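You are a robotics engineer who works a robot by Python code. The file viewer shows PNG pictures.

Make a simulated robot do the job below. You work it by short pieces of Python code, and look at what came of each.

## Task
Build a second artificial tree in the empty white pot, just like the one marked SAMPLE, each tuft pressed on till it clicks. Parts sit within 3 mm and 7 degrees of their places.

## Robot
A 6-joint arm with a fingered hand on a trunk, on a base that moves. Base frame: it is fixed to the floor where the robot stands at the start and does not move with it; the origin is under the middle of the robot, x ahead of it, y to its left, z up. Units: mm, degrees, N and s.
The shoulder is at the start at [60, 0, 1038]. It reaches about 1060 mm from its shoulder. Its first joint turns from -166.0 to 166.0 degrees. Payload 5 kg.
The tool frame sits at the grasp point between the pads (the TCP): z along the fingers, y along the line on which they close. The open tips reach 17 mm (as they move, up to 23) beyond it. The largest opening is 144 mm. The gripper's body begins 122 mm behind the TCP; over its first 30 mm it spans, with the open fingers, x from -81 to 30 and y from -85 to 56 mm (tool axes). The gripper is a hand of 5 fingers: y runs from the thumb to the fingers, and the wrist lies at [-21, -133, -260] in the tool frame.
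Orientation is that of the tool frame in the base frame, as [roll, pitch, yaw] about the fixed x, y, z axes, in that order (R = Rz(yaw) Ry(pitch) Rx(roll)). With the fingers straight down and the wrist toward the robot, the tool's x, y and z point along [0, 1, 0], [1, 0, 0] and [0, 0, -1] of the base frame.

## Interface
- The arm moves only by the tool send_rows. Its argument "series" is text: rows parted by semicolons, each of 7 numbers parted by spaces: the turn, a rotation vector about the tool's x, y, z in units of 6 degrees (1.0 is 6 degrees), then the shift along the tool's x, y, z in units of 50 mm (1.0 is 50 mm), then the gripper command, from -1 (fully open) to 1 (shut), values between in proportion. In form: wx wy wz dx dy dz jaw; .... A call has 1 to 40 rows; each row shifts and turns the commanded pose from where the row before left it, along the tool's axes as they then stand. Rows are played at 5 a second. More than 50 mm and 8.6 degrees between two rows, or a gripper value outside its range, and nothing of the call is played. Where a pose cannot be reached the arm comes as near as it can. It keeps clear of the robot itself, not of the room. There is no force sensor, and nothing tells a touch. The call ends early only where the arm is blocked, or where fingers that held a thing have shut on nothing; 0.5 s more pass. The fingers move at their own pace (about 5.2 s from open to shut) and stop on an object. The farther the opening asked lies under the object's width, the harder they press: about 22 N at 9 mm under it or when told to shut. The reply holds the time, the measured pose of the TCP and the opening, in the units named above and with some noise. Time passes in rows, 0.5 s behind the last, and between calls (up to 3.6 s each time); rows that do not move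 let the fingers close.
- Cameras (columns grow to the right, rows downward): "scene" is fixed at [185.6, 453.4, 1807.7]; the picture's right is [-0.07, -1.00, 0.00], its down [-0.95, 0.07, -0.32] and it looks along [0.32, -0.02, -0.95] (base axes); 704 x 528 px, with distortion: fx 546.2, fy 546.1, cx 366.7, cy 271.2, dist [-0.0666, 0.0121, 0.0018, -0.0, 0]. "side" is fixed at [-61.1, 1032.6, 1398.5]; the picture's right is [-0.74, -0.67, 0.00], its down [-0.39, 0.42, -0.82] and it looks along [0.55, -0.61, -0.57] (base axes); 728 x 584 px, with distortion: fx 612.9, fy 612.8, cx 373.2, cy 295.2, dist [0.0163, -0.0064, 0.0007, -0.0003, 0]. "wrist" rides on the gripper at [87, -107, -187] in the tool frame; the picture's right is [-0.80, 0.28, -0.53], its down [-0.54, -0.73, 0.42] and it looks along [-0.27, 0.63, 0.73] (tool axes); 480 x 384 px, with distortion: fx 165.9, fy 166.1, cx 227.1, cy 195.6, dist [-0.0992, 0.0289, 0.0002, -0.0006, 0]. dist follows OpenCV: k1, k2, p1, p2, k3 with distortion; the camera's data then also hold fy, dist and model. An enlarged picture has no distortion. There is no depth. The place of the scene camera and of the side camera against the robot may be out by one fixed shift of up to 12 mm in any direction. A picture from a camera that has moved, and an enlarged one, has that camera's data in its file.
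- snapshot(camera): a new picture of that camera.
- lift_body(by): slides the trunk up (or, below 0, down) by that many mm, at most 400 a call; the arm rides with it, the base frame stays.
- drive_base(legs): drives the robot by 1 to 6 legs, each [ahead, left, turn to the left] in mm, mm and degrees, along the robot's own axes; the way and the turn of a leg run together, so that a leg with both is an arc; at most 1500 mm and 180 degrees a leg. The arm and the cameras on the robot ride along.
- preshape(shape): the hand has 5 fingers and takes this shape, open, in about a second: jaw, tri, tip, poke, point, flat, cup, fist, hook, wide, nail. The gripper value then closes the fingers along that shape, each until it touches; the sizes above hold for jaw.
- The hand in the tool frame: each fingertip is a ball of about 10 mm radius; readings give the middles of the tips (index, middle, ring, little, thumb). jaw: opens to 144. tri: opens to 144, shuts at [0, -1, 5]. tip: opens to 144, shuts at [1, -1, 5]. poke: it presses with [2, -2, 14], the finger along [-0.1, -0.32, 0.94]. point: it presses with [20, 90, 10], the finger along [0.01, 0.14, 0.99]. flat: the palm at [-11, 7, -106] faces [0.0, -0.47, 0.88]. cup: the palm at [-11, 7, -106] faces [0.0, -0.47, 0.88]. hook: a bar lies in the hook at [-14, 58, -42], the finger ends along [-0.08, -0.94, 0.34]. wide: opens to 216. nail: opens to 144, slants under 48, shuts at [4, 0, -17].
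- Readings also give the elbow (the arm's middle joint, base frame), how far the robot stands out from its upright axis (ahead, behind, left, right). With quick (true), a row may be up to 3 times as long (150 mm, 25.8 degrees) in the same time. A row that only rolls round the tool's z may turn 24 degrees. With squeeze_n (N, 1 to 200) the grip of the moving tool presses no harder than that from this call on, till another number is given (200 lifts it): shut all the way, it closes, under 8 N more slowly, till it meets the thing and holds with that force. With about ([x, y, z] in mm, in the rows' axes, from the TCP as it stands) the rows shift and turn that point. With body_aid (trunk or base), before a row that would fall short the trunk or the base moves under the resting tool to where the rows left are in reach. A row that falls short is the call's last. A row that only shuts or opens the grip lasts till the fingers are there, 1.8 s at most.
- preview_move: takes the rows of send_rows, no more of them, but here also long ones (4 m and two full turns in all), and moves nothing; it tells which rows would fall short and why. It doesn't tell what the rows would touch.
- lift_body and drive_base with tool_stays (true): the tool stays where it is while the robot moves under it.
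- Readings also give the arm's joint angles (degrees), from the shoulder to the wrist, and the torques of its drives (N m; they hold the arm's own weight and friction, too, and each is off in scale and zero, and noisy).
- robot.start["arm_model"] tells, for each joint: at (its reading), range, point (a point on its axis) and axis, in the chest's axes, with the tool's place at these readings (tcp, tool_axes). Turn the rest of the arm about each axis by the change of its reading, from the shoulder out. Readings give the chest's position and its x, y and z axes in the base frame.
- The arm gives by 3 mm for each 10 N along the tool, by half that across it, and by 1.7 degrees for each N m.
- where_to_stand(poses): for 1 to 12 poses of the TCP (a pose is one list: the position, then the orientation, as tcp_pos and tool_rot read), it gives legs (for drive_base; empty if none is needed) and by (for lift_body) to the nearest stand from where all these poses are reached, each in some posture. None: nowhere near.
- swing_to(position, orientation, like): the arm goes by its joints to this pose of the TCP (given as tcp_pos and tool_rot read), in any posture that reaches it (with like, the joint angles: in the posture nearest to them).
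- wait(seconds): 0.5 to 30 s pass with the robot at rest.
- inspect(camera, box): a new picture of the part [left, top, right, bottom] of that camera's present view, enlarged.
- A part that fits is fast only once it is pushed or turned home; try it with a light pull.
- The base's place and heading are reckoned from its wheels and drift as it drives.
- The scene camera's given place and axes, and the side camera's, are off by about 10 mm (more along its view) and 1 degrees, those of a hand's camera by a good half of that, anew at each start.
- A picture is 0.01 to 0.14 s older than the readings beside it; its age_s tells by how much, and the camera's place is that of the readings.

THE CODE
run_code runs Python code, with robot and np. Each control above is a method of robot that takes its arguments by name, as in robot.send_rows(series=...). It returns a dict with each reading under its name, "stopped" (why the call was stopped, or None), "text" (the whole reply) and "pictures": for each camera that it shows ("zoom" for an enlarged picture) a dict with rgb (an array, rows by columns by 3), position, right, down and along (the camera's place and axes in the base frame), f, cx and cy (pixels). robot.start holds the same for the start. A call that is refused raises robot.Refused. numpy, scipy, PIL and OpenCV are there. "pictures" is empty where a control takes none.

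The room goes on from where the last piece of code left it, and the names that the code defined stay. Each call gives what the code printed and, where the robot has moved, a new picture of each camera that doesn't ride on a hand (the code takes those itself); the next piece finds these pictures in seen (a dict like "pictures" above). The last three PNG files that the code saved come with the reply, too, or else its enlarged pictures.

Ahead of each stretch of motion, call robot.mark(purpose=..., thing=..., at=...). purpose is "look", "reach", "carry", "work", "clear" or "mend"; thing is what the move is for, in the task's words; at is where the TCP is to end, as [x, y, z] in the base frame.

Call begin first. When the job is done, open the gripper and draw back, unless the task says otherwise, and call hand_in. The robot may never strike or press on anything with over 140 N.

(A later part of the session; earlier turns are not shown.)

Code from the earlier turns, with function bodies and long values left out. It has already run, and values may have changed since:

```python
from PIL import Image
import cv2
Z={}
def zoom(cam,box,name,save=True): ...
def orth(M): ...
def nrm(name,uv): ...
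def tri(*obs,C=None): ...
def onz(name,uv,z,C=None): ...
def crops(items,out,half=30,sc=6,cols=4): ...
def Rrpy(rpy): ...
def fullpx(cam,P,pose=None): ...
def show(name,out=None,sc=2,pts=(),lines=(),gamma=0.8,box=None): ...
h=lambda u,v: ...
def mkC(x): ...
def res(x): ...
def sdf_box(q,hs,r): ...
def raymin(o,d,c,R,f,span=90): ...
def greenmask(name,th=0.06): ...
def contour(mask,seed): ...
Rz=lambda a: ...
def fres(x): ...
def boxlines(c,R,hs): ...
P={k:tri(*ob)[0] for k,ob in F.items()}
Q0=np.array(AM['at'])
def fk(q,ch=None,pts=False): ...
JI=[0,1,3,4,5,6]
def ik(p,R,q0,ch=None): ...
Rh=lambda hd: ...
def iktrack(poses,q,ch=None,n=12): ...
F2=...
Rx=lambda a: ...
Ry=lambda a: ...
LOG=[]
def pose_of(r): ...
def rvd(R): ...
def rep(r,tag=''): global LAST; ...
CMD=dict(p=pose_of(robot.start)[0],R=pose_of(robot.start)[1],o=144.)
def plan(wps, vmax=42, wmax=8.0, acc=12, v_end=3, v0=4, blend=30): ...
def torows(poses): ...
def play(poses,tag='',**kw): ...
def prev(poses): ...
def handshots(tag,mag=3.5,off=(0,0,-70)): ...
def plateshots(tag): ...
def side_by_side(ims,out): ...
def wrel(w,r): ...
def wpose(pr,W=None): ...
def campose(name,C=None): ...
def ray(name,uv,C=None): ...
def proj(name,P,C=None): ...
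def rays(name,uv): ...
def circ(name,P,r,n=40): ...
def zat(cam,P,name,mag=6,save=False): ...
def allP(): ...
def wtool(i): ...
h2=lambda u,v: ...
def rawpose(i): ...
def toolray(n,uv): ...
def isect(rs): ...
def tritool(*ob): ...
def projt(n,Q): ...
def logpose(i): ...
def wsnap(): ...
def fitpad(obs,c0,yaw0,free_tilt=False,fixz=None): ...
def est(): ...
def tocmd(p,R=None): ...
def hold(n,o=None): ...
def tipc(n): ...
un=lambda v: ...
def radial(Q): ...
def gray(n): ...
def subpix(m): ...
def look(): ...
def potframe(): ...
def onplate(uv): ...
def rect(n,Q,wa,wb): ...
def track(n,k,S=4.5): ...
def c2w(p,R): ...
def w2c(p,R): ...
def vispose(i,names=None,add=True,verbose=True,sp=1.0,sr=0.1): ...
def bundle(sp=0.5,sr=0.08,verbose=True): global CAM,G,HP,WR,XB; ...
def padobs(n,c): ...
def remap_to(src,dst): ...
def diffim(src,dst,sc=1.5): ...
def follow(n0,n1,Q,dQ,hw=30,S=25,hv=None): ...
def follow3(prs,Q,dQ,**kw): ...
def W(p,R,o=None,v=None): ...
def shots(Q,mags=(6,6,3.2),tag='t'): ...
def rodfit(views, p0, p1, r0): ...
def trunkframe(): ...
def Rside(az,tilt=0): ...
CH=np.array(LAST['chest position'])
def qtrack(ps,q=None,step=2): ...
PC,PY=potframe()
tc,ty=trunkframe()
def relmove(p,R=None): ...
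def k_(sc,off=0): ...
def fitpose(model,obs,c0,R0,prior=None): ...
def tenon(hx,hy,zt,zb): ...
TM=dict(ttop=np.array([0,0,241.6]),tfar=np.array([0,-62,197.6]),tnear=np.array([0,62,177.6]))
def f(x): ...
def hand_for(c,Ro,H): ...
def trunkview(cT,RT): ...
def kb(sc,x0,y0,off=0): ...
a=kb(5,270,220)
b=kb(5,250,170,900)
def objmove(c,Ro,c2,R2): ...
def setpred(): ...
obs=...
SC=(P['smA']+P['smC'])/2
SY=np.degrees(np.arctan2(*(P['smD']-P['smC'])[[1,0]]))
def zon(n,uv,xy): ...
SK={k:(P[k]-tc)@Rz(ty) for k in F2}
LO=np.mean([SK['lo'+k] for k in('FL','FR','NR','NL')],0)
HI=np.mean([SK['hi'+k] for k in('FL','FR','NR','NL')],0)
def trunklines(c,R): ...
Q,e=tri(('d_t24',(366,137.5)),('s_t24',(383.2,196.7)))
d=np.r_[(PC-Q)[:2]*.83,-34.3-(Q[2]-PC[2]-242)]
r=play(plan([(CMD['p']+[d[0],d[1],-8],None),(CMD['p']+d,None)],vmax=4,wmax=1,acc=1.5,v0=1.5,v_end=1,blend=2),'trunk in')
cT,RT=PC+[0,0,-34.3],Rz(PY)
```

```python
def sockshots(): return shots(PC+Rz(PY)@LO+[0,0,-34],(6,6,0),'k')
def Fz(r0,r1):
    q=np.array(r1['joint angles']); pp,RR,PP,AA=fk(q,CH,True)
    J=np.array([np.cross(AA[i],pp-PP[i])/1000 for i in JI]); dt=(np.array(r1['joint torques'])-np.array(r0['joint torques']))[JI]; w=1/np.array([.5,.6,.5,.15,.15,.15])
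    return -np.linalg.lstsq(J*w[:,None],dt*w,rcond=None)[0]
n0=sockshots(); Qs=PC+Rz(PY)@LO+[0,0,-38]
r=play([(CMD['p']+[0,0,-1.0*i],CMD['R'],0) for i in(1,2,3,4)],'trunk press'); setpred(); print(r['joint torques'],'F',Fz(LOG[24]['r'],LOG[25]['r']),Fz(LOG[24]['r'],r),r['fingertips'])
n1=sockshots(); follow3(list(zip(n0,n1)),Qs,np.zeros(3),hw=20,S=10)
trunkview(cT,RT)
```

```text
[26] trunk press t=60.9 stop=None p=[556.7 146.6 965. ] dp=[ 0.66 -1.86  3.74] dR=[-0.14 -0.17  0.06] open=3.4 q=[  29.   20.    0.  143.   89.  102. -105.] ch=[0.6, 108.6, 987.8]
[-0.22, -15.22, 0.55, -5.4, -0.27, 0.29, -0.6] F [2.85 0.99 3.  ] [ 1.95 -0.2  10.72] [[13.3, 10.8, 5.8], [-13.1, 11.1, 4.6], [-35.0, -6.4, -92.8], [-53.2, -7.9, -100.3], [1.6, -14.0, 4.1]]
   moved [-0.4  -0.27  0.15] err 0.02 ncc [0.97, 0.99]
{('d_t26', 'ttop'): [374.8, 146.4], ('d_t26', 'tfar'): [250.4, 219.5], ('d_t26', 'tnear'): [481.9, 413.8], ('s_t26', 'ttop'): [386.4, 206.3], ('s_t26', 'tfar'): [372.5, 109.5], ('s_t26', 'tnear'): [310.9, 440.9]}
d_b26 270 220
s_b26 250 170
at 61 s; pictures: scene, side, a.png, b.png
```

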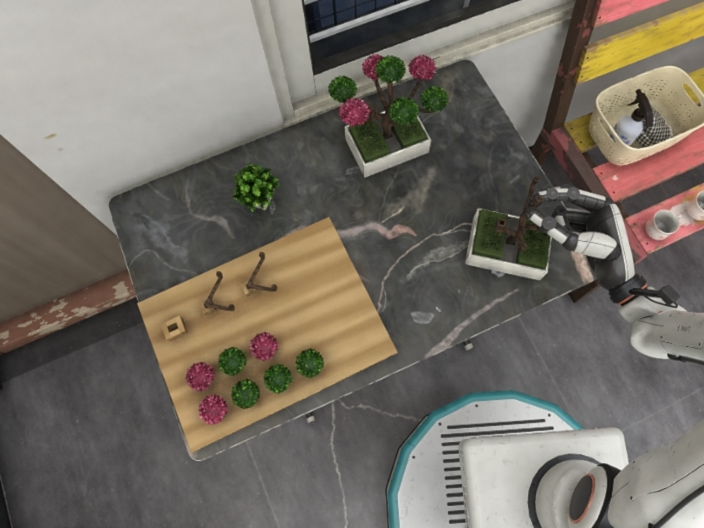

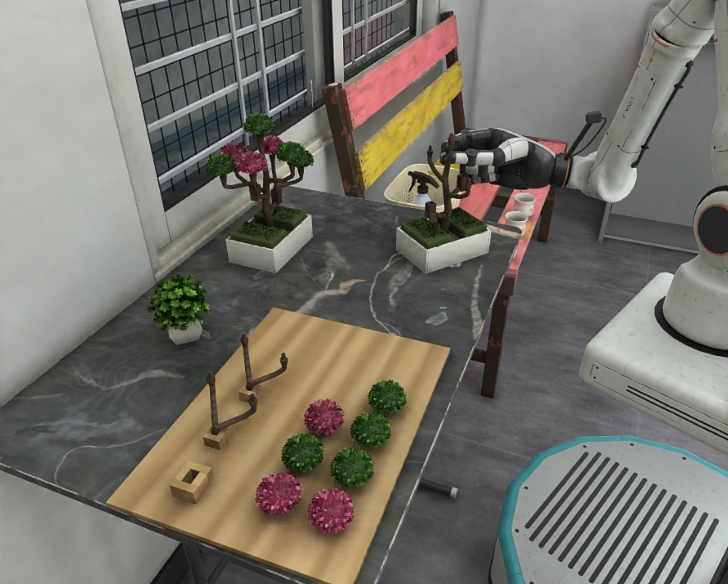

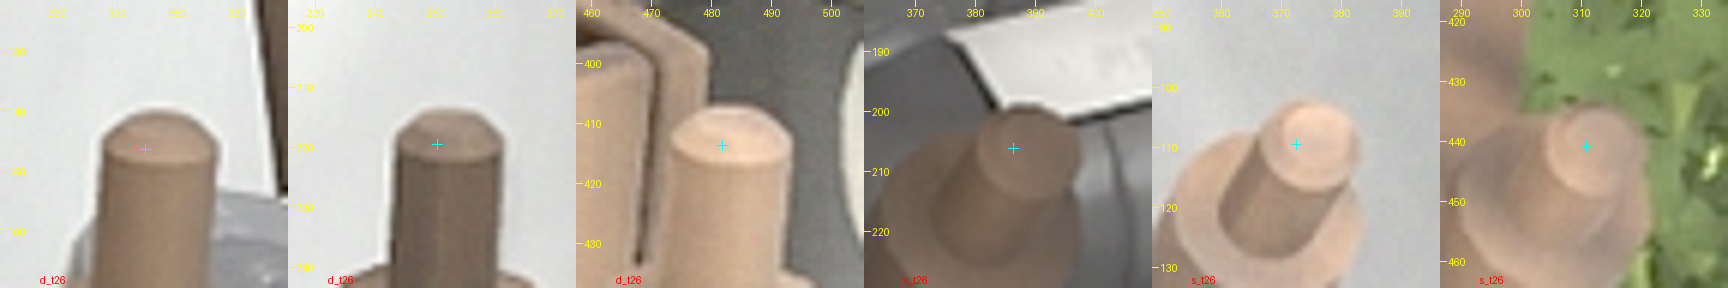

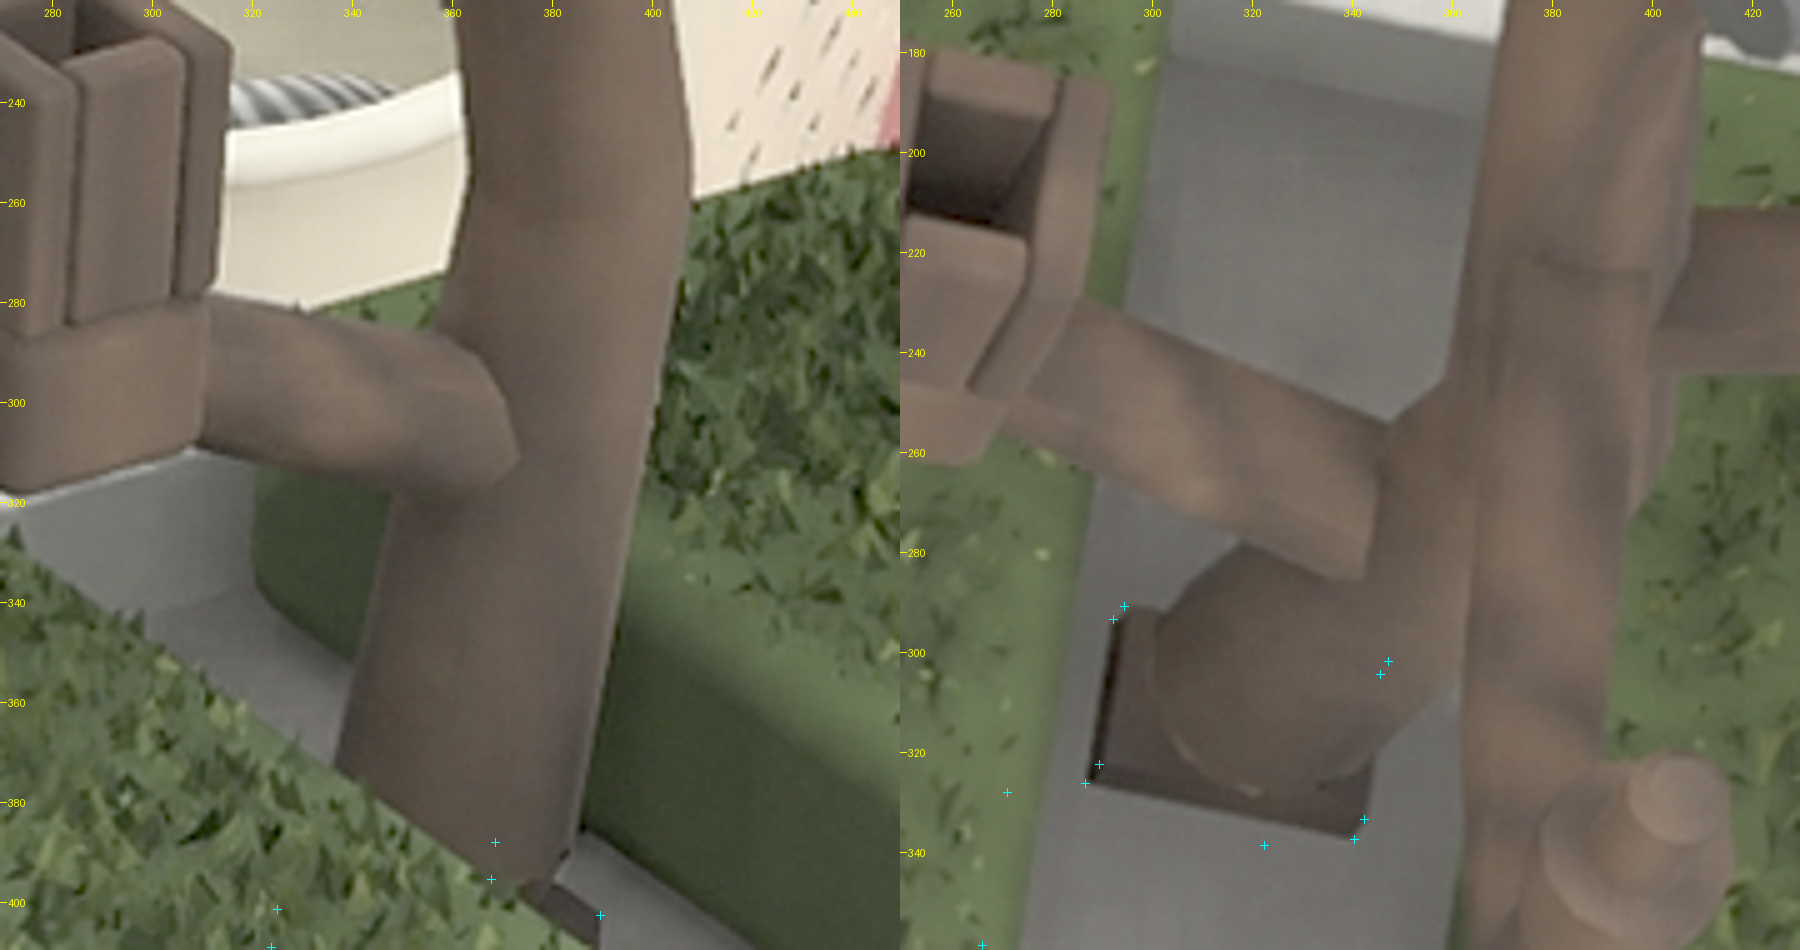

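```python
def stretch(im,lo=1,hi=99):
    a=np.array(im).astype(float); l,h_=np.percentile(a,[lo,hi]); return Image.fromarray(np.clip((a-l)/(h_-l)*255,0,255).astype(np.uint8))
def around(n,Q,half,sc,**kw):
    u,v=np.round(proj(n,Q)).astype(int); hw,hh=(half,half) if np.isscalar(half) else half
    if kw.pop('pr',False): print(n,'origin',u-hw,v-hh,'sc',sc)
    return show(n,False,sc=sc,box=(u-hw,v-hh,u+hw,v+hh),**kw)
zat('side',SC+[0,0,95],'d_smpk',6)
ims=[stretch(around('s_smp_pot',SC,45,6,gamma=.6)),stretch(around('s_b26',PC,45,6,gamma=.6))]
side_by_side(ims,'a')
ims=[]
for n,c,y in(('d_smpk',SC,SY+180),('d_k26',PC,PY)):
    for S_ in(LO,HI): ims.append(around(n,c+Rz(y)@S_+[0,0,-44],(45,60),5,gamma=.6,lines=trunklines(c+[0,0,-34],Rz(y))))
side_by_side(ims,'b')
```

```text
at 61 s; pictures: a.png, b.png
```

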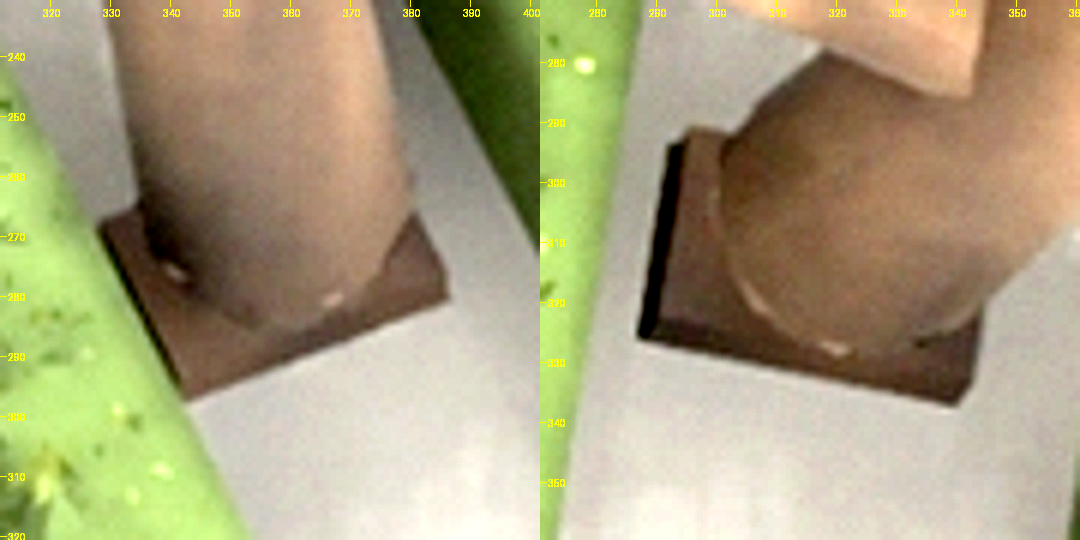

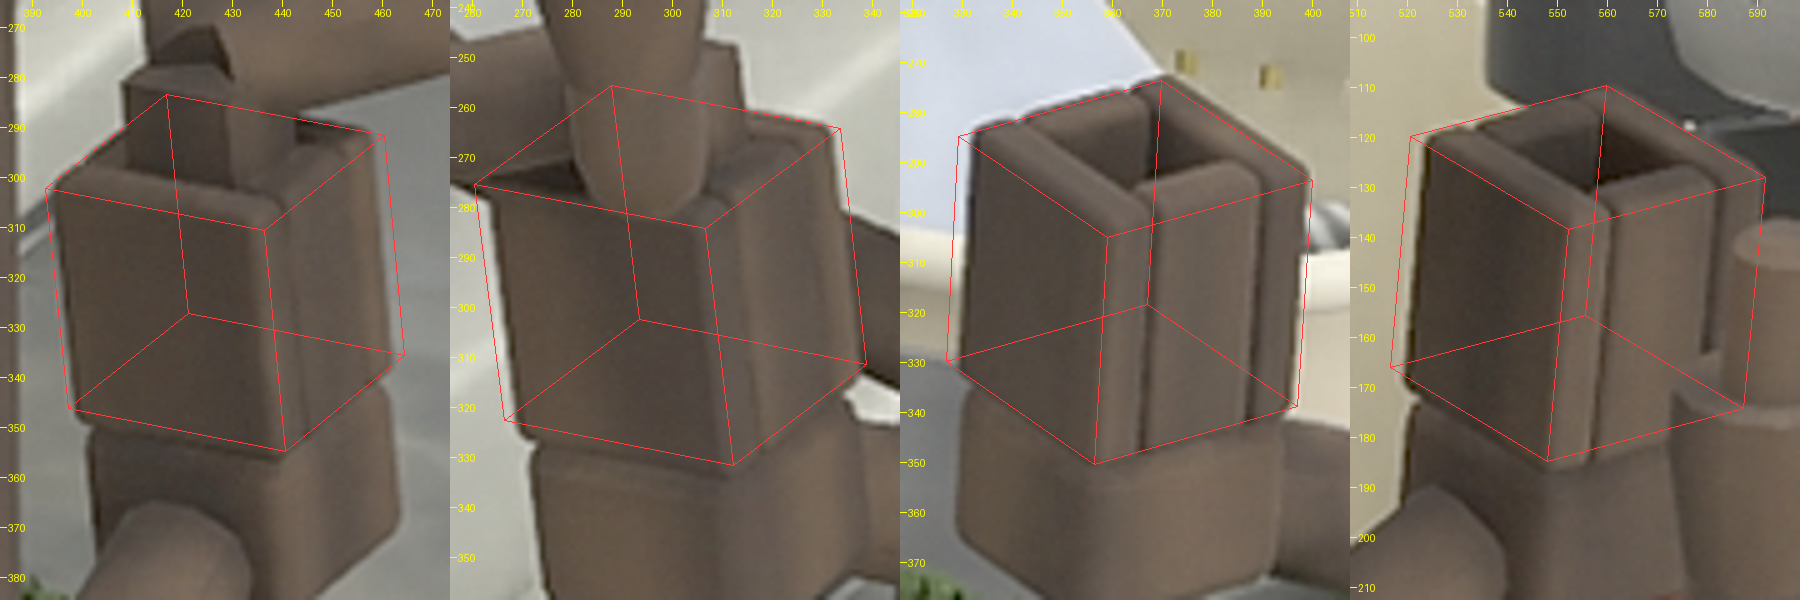

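```python
robot.mark(purpose='work',thing='trunk',at=list(np.round(PC+[0,0,160])))
r=play([(CMD['p']+np.array([0.2,0.12,-1.25])*i,CMD['R'],0) for i in(1,2,3,4)],'trunk press',squeeze_n=30); setpred(); print(r['joint torques'],'F',Fz(LOG[24]['r'],r),r['fingertips'])
n2=sockshots(); follow3(list(zip(n0,n2)),Qs,np.zeros(3),hw=20,S=10)
ns=shots(PC+[0,0,150],(5,5,0)); side_by_side([show(n,False,sc=1,gamma=.6) for n in ns],'a')
```

```text
[27] trunk press t=62.2 stop=None p=[557.9 145.9 962.1] dp=[ 1.06 -3.04  5.84] dR=[-0.08 -0.26 -0.04] open=3.4 q=[  29.   20.    0.  143.   89.  102. -106.] ch=[0.6, 108.2, 988.5]
[0.01, -13.15, 0.76, -3.09, -0.67, -1.62, -0.87] F [ 2.48  0.45 17.85] [[11.4, 10.1, 4.8], [-11.1, 10.1, 4.8], [-35.0, -6.4, -92.8], [-53.2, -7.9, -100.3], [3.2, -15.5, 3.5]]
   moved [-0.1  -0.1   0.06] err 0.03 ncc [0.98, 0.99]
at 62 s; pictures: scene, side, a.png
```

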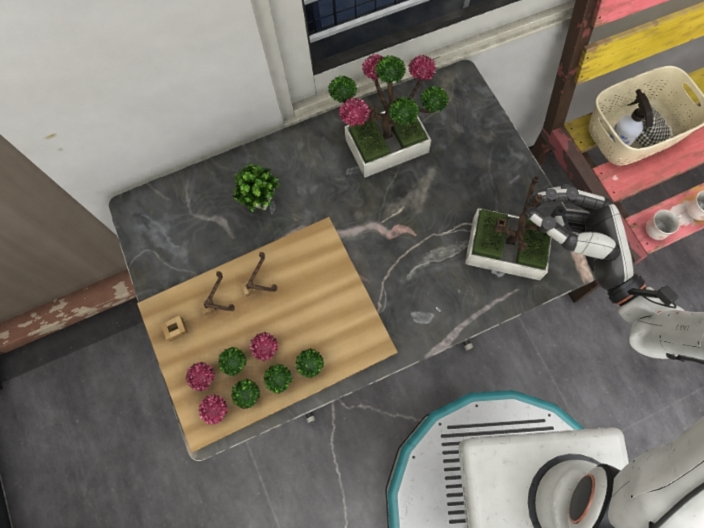

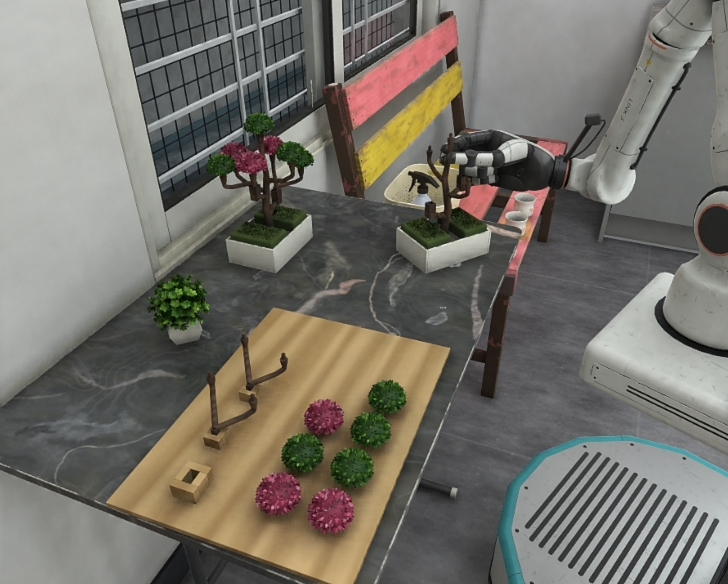

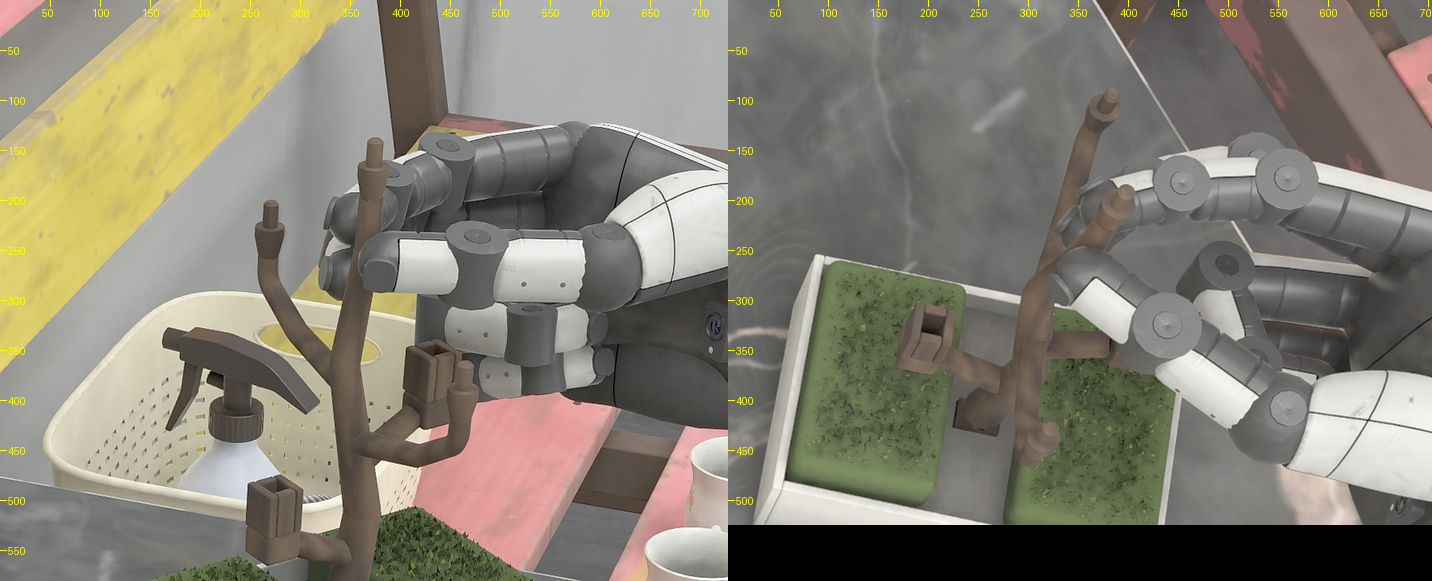

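```python
r=play([(CMD['p']+np.array([-0.6,-0.3,10.5])*u,CMD['R'],0) for u in(.2,.45,.7,.88,1)],'trunk pull'); setpred(); print(r['joint torques'],'F',Fz(LOG[24]['r'],r),r['fingertips'])
n3=sockshots(); follow3(list(zip(n0,n3)),Qs,np.zeros(3),hw=20,S=15)
side_by_side([diffim(a_,b_,1) for a_,b_ in zip(n0,n3)],'a')
```

```text
[28] trunk pull t=63.6 stop=None p=[556.7 147.  965.8] dp=[ 0.46 -1.64 -0.96] dR=[-0.27  0.22  0.17] open=3.5 q=[  29.   19.    0.  144.   89.  100. -104.] ch=[1.2, 109.5, 988.1]
[-0.16, -19.73, 0.78, -8.26, 0.75, 3.24, -0.09] F [ 1.68  0.12 -0.29] [[12.1, 10.6, 4.5], [-12.2, 10.3, 5.0], [-35.0, -6.4, -92.8], [-53.2, -7.9, -100.3], [0.8, -14.0, 3.2]]
   moved [-0.71  0.62  3.11] err 0.03 ncc [0.96, 0.98]
at 64 s; pictures: scene, side, a.png
```

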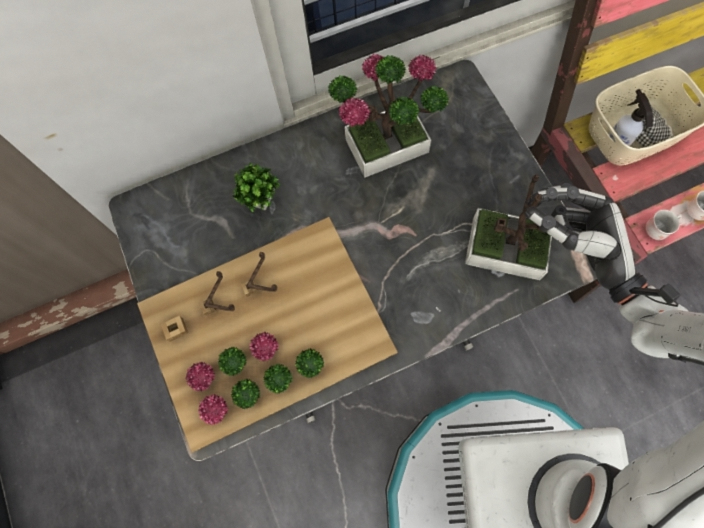

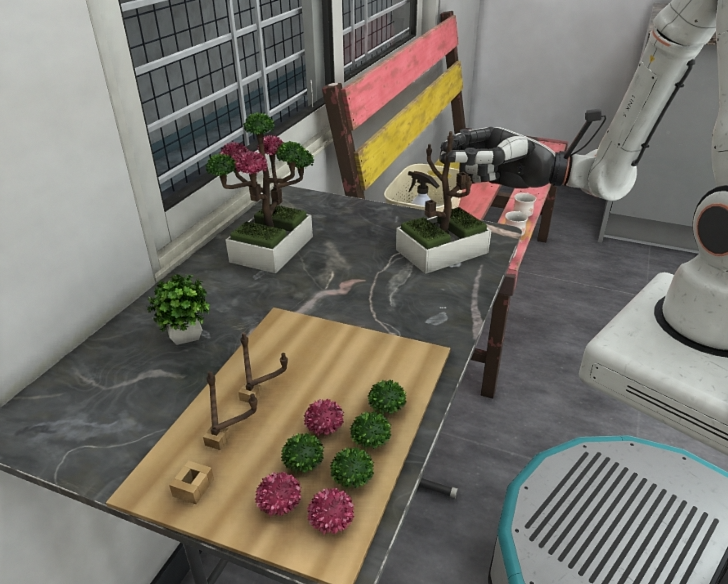

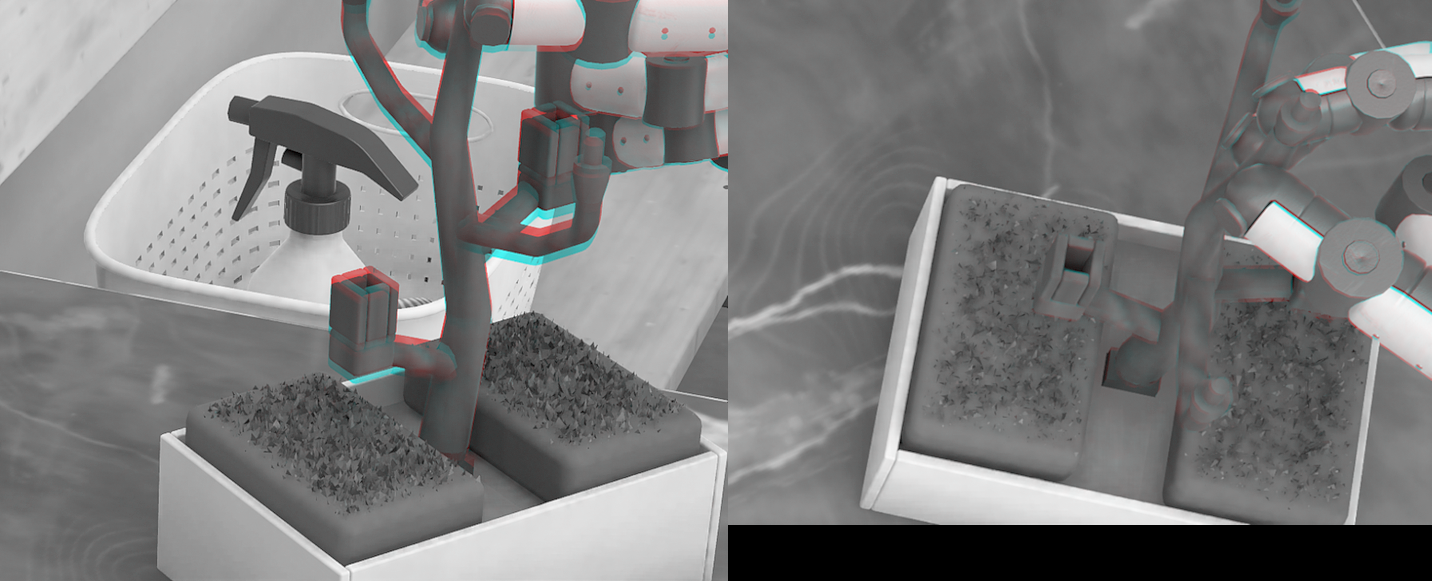

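```python
r=play([(CMD['p']+np.array([0.9,-0.3,-7])*u,CMD['R'],0) for u in(.25,.55,.8,1)],'trunk seat'); setpred(); print('F',Fz(LOG[24]['r'],r))
n3=sockshots(); follow3(list(zip(n0,n3)),Qs,np.zeros(3),hw=20,S=15)
def onx(n,uv,x):
    o,d=toolray(n,uv); return o+d*(x-o[0])/d[0]
print('shut: iDIP',tritool(('s_t20',(352,147)),('d_t20',(296,104))),'tIP',tritool(('s_t20',(455,300)),('d_t20',(567,190))),'rPIP',tritool(('s_t20',(527,137)),('d_t20',(422,232))))
print('iPIP',onx('s_t20',(452,57),26),'tMCP',onx('s_t20',(630,283),20),'rDIP',onx('s_t20',(600,217),-24))
print('34: iDIP',tritool(('s_t18',(389,100)),('d_t18',(314,141))),'iPIP',tritool(('s_t18',(477,31)),('d_t18',(354,74))),'tIP',tritool(('s_t18',(508,307)),('d_t18',(554,210))),'tMCP',tritool(('s_t18',(654,276)),('d_t18',(663,129))),'rPIP',tritool(('s_t18',(543,118)),('d_t18',(412,223))))
print('78: iDIP',onx('d_tips3',h(352,485),24),'iPIP',onx('d_tips3',h(323,292),26),'mPIP',onx('d_tips3',h(290,160),0),'tIP',onx('d_tips3',h(1158,598),15),'tMCP',onx('d_tips3',h(1185,338),20),'rPIP',onx('d_tips3',h(636,133),-24),'rDIP',onx('d_tips3',h(868,180),-24))
BC={}
for b_ in('b1','b2'):
    c=(P[b_+'FL']+P[b_+'NR'])/2; c[2]=tc[2]; BC[b_]=c; print(b_,c,[(P[b_+k]-c)@Rz(ty-180) for k in('far','near')])
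def brownedge(n,A,B,r,ts):
    pts=[]; a=cv2.GaussianBlur(Z[n]['rgb'].astype(np.float32),(0,0),.7).sum(2)
    for t in ts:
        Q=A+(B-A)*t; u=proj(n,Q); dv=un(proj(n,B)-proj(n,A)); nv=np.array([-dv[1],dv[0]]); rp=r*Z[n]['f']/np.linalg.norm(Q-campose(n)[0])
        for sg in(-1,1):
            s_=np.arange(rp*.4,rp*1.9,.25); uv=(u+sg*s_[:,None]*nv).astype(np.float32); pr=cv2.remap(a,uv[None,:,0],uv[None,:,1],cv2.INTER_LINEAR)[0]
            g_=np.abs(pr[4:]-pr[:-4]); pts.append(uv[2+g_.argmax()])
    return n,np.array(pts)
c=BC['b2'];Rb=Rz(ty-180); ims=[]
for nm,A,B in(('near',[0,0,25],[40,-28,29]),('far',[0,0,25],[44,28,42])):
    A=c+Rb@A;B=c+Rb@B
    for it in range(2):
        vs=[brownedge(n,A,B,4.3,np.linspace(.4,.8,7)) for n in('s_br','d_br','w_br3')]; A,B,rr,e=rodfit(vs,A,B,4.2)
    print(nm,(A-c)@Rb,(B-c)@Rb,rr,e)
    if nm=='near': NA,NB=(A-c)@Rb,(B-c)@Rb; ims=[around(n,c+Rb@[28,-10,35],(130,110),2.4,pts=v,lines=[[A,B]],gamma=.6) for n,v in vs]
    else: FA,FB=(A-c)@Rb,(B-c)@Rb
side_by_side(ims,'a')
```

```text
[29] trunk seat t=64.6 stop=None p=[558.4 145.9 963.6] dp=[ 1.26 -2.44  3.84] dR=[ 0.04 -0.06  0.17] open=4.4 q=[  29.   20.    0.  143.   89.  101. -105.] ch=[0.8, 109.5, 988.3]
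F [ 1.28 -0.06  9.61]
   moved [-0.07 -0.26 -0.  ] err 0.02 ncc [0.98, 0.99]
shut: iDIP (array([ 25.58,  20.41, -14.96]), np.float64(0.09230993184992503)) tIP (array([ 13.75, -28.97, -24.  ]), np.float64(0.04934958747290274)) rPIP (array([-30.53,  28.35, -50.39]), np.float64(0.3348610013528416))
iPIP [ 26.    34.01 -48.35] tMCP [ 20.   -47.23 -69.87] rDIP [-24.    -7.43 -62.51]
34: iDIP (array([ 23.96,  37.67, -14.24]), np.float64(0.1071381932916308)) iPIP (array([ 26.52,  47.63, -48.83]), np.float64(0.09201880646797433)) tIP (array([ 12.05, -42.48, -23.92]), np.float64(0.005733761171776946)) tMCP (array([ 16.39, -54.59, -71.07]), np.float64(0.07284859807254512)) rPIP (array([-32.28,  35.96, -50.15]), np.float64(0.1647047448642531))
78: iDIP [ 24.    57.16 -15.6 ] iPIP [ 26.    61.03 -50.85] mPIP [  0.    78.22 -52.49] tIP [ 15.   -62.63 -28.12] tMCP [ 20.   -63.9  -77.23] rPIP [-24.    32.98 -55.32] rDIP [-24.    -3.34 -57.48]
b1 [468.67 764.52 767.48] [array([51.64, 32.97, 70.31]), array([ 47.1 , -33.15,  54.23])]
b2 [503.13 681.5  767.48] [array([51.68, 32.89, 70.1 ]), array([ 47.32, -33.15,  54.09])]
near [ 0.47  0.45 23.69] [ 40.21 -28.53  22.84] 3.9521319065388987 0.16754650860957185
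far [ 0.78 -0.33 23.53] [43.99 28.39 41.39] 3.9360838606026554 0.17609078075318313
at 65 s; pictures: scene, side, a.png
```

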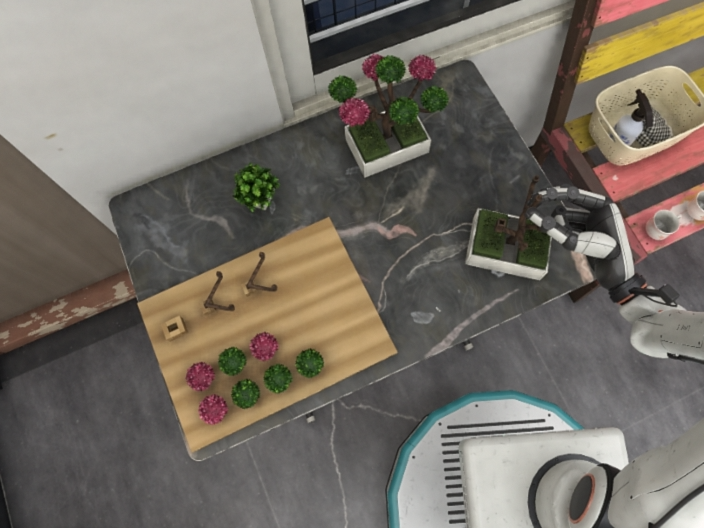

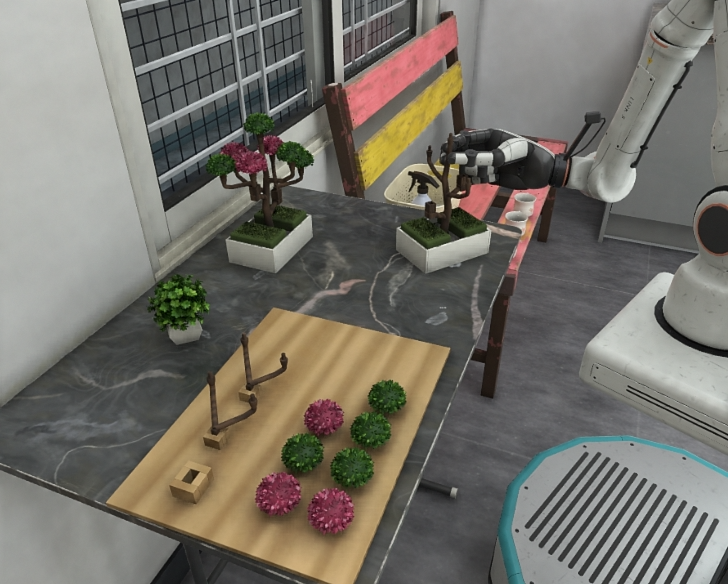

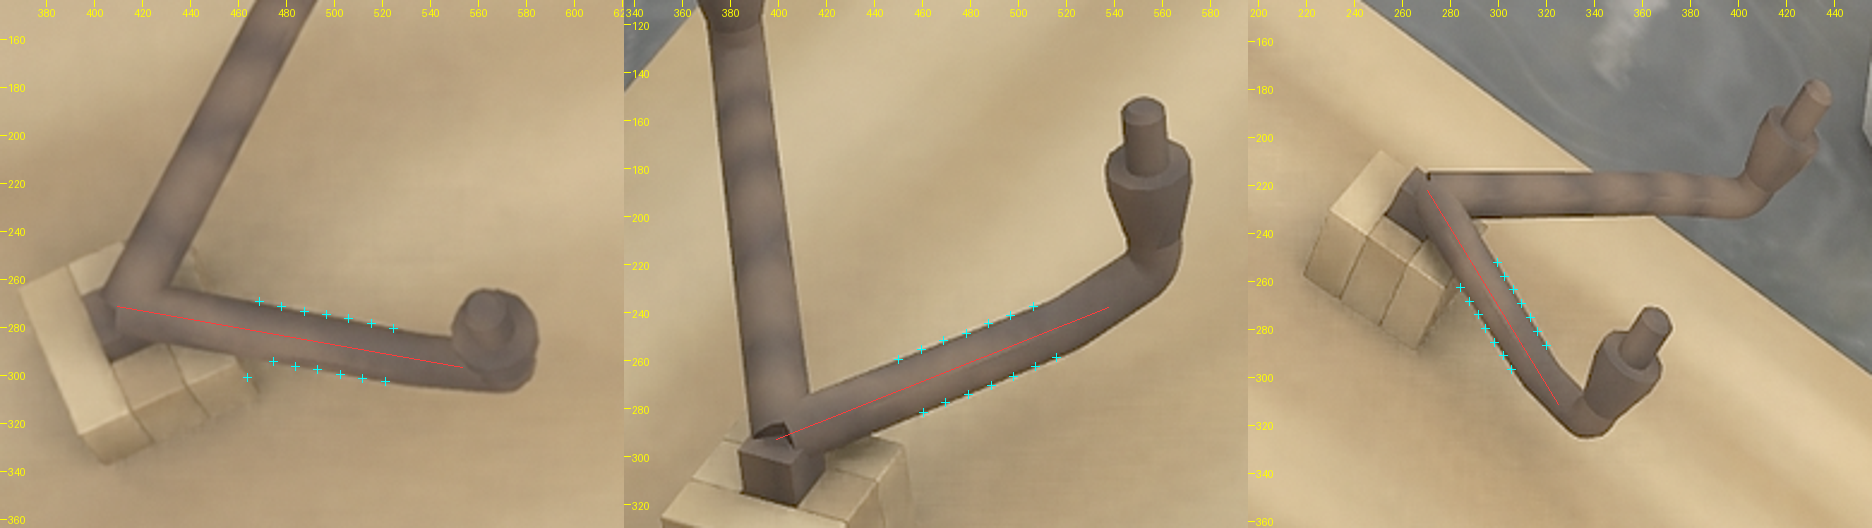

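```python
def handcaps(o):
    I=lambda *v:float(np.interp(o,[0,34,78],v)); C_=[]
    def chain(nm,pts,rs):
        for i in range(len(pts)-1): C_.append((nm+str(i),np.array(pts[i],float),np.array(pts[i+1],float),rs[i]))
    chain('idx',[(12,o/2+9.7,5.5),(13.5,I(20,39,58),-15),(15,I(34,49,62),-49),(17,37,-108)],[10.3,12,12])
    chain('mid',[(-12,o/2+9.7,5.5),(-11,I(25,44,64),-13),(-10,I(50,65,78),-48),(-8,45,-105)],[10.3,12,12])
    chain('th',[(0,-o/2-11.3,4),(1,I(-26,-41,-61),-25),(4,I(-45,-53,-62),-73),(4,I(-48,-52,-57),-100),(4,-52,-130)],[11.5,13.5,18,22])
    chain('ring',[(-35,-9,-85),(-38,-5,-59),(-41,31,-52),(-32,43,-106)],[11,12,12]); chain('lit',[(-52,-10,-92),(-56,-10,-66),(-63,24,-58),(-58,36,-110)],[11,12,12])
    for x in(14,-18,-58): chain('palm',[(x,28,-116),(x,-60,-168)],[18])
    chain('wrist',[(-21,-85,-197),(-21,-133,-260)],[42]); chain('cam',[(10,-85,-195),(87,-107,-187)],[20])
    return C_
def samples(caps,step=3):
    Q=[];R_=[];N=[]
    for nm,a,b,r in caps:
        n=max(2,int(np.linalg.norm(b-a)/step)+1); Q.append(np.linspace(a,b,n));R_+=[r]*n;N+=[nm]*n
    return np.vstack(Q),np.array(R_),N
def xf(caps,c,R,pre=''): return [(pre+nm,c+R@np.array(a,float),c+R@np.array(b,float),r) for nm,a,b,r in caps]
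def pegcaps(nm,t): t=np.array(t,float); return [(nm+'peg',t-[0,0,3],t-[0,0,11],3.3),(nm+'col',t-[0,0,14],t-[0,0,15],6.8)]
TRUNK=[('t0',(0,0,37),(-6,0,95),8.5),('t1',(-6,0,95),(7,0,155),7),('t2',(7,0,155),(0,0,200),5.7),('t3',(0,0,200),(0,0,222),5),
('fa',(4,0,140),(0,-60,168),4.5),('fa2',(0,-60,168),(0,-62,180),4.5),('na',(0,0,120),(0,60,148),4.5),('na2',(0,60,148),(0,62,160),4.5),
('lo',LO-[0,0,6],LO-[0,0,22],10),('hi',HI-[0,0,6],HI-[0,0,22],10)]+pegcaps('top',(0,0,242))+pegcaps('far',(0,-62,198))+pegcaps('near',(0,62,178))
BM=dict(far=np.array([51.7,33,70.4]),near=np.array([47.2,-33.1,54.4]))
BR_FAR=[('fa',(0,0,23.5),(50,32,44),4)]+pegcaps('far',BM['far']); BR_NEAR=[('na',(0,0,23.5),(47,-33,24),4)]+pegcaps('near',BM['near'])
def clear(p,R,o,obst,top=1):
    A,ra,na=samples(xf(handcaps(o),np.asarray(p,float),R));B,rb,nb=samples(obst)
    D=np.linalg.norm(A[:,None]-B[None],axis=2)-ra[:,None]-rb[None];i,j=np.unravel_index(D.argmin(),D.shape); return round(float(D.min()),1),na[i],nb[j]
cT,RT=PC+[0,0,-33.8],Rz(PY)
def capl(n,caps): return [circ(n,Q,r,16) for nm,a,b,r in caps for Q in(a,b)]
side_by_side([show('d_h3',False,sc=1.2,lines=capl('d_h3',xf(handcaps(78),*logpose(3)))),show('d_t27',False,sc=1.2,lines=capl('d_t27',xf(TRUNK,cT,RT)+xf(handcaps(4),logpose(27)[0]+[0,0,7],logpose(27)[1])))],'a')
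def brgrasp(s0,tx,ty_):
    R=Rh(90-35.2)@Ry(ty_)@Rx(tx); z=np.interp(s0,[30,45],[23.2,24.3]); return Rz(-35.2)@[s0,0,0]+[0,0,z]-R@[0,-0.8,4.8],R
for s0,tx,ty_ in((40,0,-4),(44,0,-5),(44,-8,-5),(44,8,-5)):
    p,R=brgrasp(s0,tx,ty_); print(s0,tx,ty_,'x axis',R[:,0],'own',clear(p,R,3,xf(BR_FAR,np.zeros(3),np.eye(3))),clear(p,R,16,xf(BR_FAR,np.zeros(3),np.eye(3))))
    for S_,y in((LO,0),(HI,180)):
        cb,Rb=cT+RT@(S_-[0,0,16]),Rz(PY+y); print('    ',clear(cb+Rb@p,Rb@R,16,xf(TRUNK,cT,RT)),np.round(iktrack([([500,400,950],Rh(40)),(cb+Rb@p,Rb@R)],Q0,CH)[1][0]))
```

```text
40 0 -4 x axis [-0.82  0.58 -0.07] own (1.0, 'idx1', 'fa') (-2.5, 'idx1', 'fa')
     (11.2, 'th2', 'farcol') [  -0.   33.    0.   78.   -6.  111. -171.]
     (15.5, 'idx0', 'hi') [-13.  -7.   0. 124. -61.  67.  68.]
44 0 -5 x axis [-0.81  0.57 -0.09] own (3.9, 'idx1', 'fa') (0.5, 'idx1', 'fa')
     (13.1, 'th2', 'farcol') [  -0.   33.    0.   78.   -5.  110. -171.]
     (18.8, 'idx0', 'hi') [-13.  -6.   0. 124. -62.  68.  67.]
44 -8 -5 x axis [-0.81  0.57 -0.09] own (6.3, 'idx1', 'fa') (3.3, 'idx1', 'fa')
     (6.1, 'th2', 'farcol') [   2.   38.    0.   73.   -6.  121. -178.]
     (19.5, 'idx0', 'hi') [-18.  -8.   0. 128. -72.  69.  77.]
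44 8 -5 x axis [-0.81  0.57 -0.09] own (-1.2, 'idx1', 'farpeg') (-6.8, 'idx1', 'farpeg')
     (18.1, 'idx0', 'lo') [  -3.   28.    0.   83.   -5.  100. -164.]
     (18.1, 'idx0', 'hi') [ -8.  -4.   0. 119. -52.  69.  56.]
at 65 s; pictures: a.png
```

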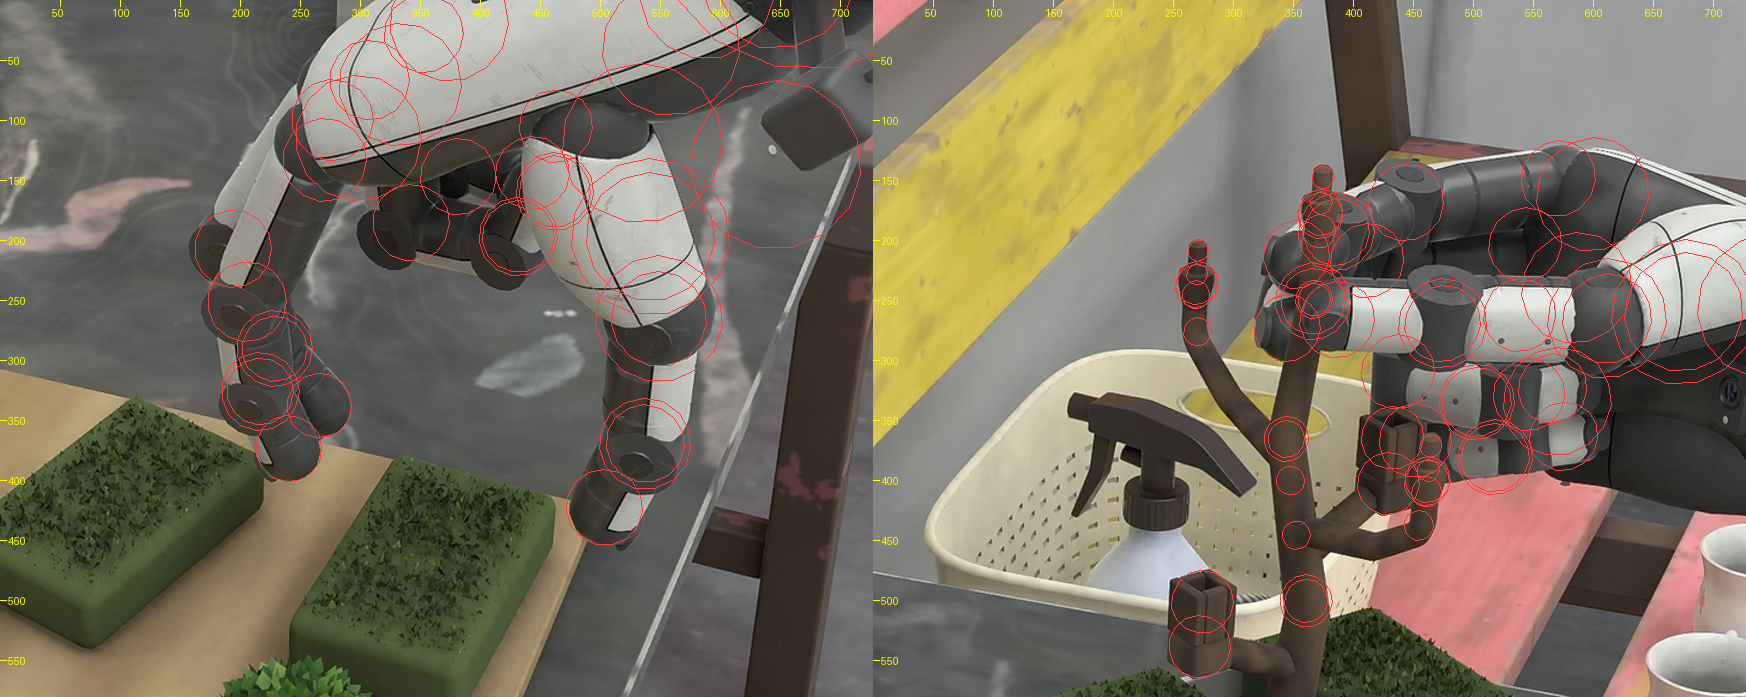

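```python
Q=cT+RT@[0,-62,198]; zat('side',Q,'d_col',6); zat('side',SC+[0,0,208],'d_smpcol',6)
def ring(c,r,n=24): t=np.linspace(0,2*np.pi,n); return c+np.c_[r*np.cos(t),r*np.sin(t),0*t]
prof=[(0,2.3),(-1.2,3.3),(-10.5,6.7),(-13.5,6.7),(-22,4.2)]
side_by_side([around('d_col',Q-[0,0,14],(40,65),7,gamma=.6),around('d_col',Q-[0,0,14],(40,65),7,gamma=.6,lines=[ring(Q+[0,0,z],r_) for z,r_ in prof]),around('d_smpcol',SC+[0,0,200],(50,65),7,gamma=.6,lines=[ring(SC+[0,0,208+z],r_) for z,r_ in prof])],'a')
for b_,S_,y,k,hs in(('b2',LO,0,'far',(-50,-35,-25)),('b1',HI,180,'near',(55,65,77))):
    for hd in hs:
        g=BM[k]-[0,0,12.5]; p0=BC[b_]+Rz(ty-180)@g+[0,0,4.8]; cb,Rb=cT+RT@(S_-[0,0,16]),Rz(PY+y); rot=(PY+y-ty+180+180)%360-180; p1=cb+Rb@g+[0,0,4.8]
        o=iktrack([(p0,Rh(hd)),([520,420,980],Rh(hd+rot/2)),(p1,Rh(hd+rot))],Q0,CH)
        print(b_,hd,round(hd+rot),clear(p1,Rh(hd+rot),24,xf(TRUNK,cT,RT)),np.round(o[0][0][JI]),round(o[0][1],1),np.round(o[2][0][JI]))
```

```text
b2 -50 91 (19.1, 'th2', 'topcol') [-58.  61.  40. -72. 113.  74.] 0.0 [  -1.   14.  101.   15.   84. -130.]
b2 -35 106 (19.0, 'th2', 'topcol') [-58.  51.  56. -66.  93.  76.] 0.0 [  -2.   19.   94.    7.   96. -144.]
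b2 -25 116 (22.9, 'th2', 'topcol') [-58.  47.  65. -63.  82.  74.] 0.0 [  -3.   23.   89.    1.  104. -153.]
b1 55 16 (25.2, 'idx0', 'hi') [-55.  32.  91.  -6.  23.  -5.] 0.0 [ 15. -16. 130.  19.  43. -61.]
b1 65 26 (24.7, 'idx1', 'topcol') [-53.  33.  90.  13.  25. -34.] 0.0 [ 17. -13. 128.  24.  50. -79.]
b1 77 38 (22.3, 'mid1', 'topcol') [-51.  35.  87.  25.  33. -60.] 0.0 [ 20.  -9. 124.  24.  60. -96.]
at 65 s; pictures: a.png
```

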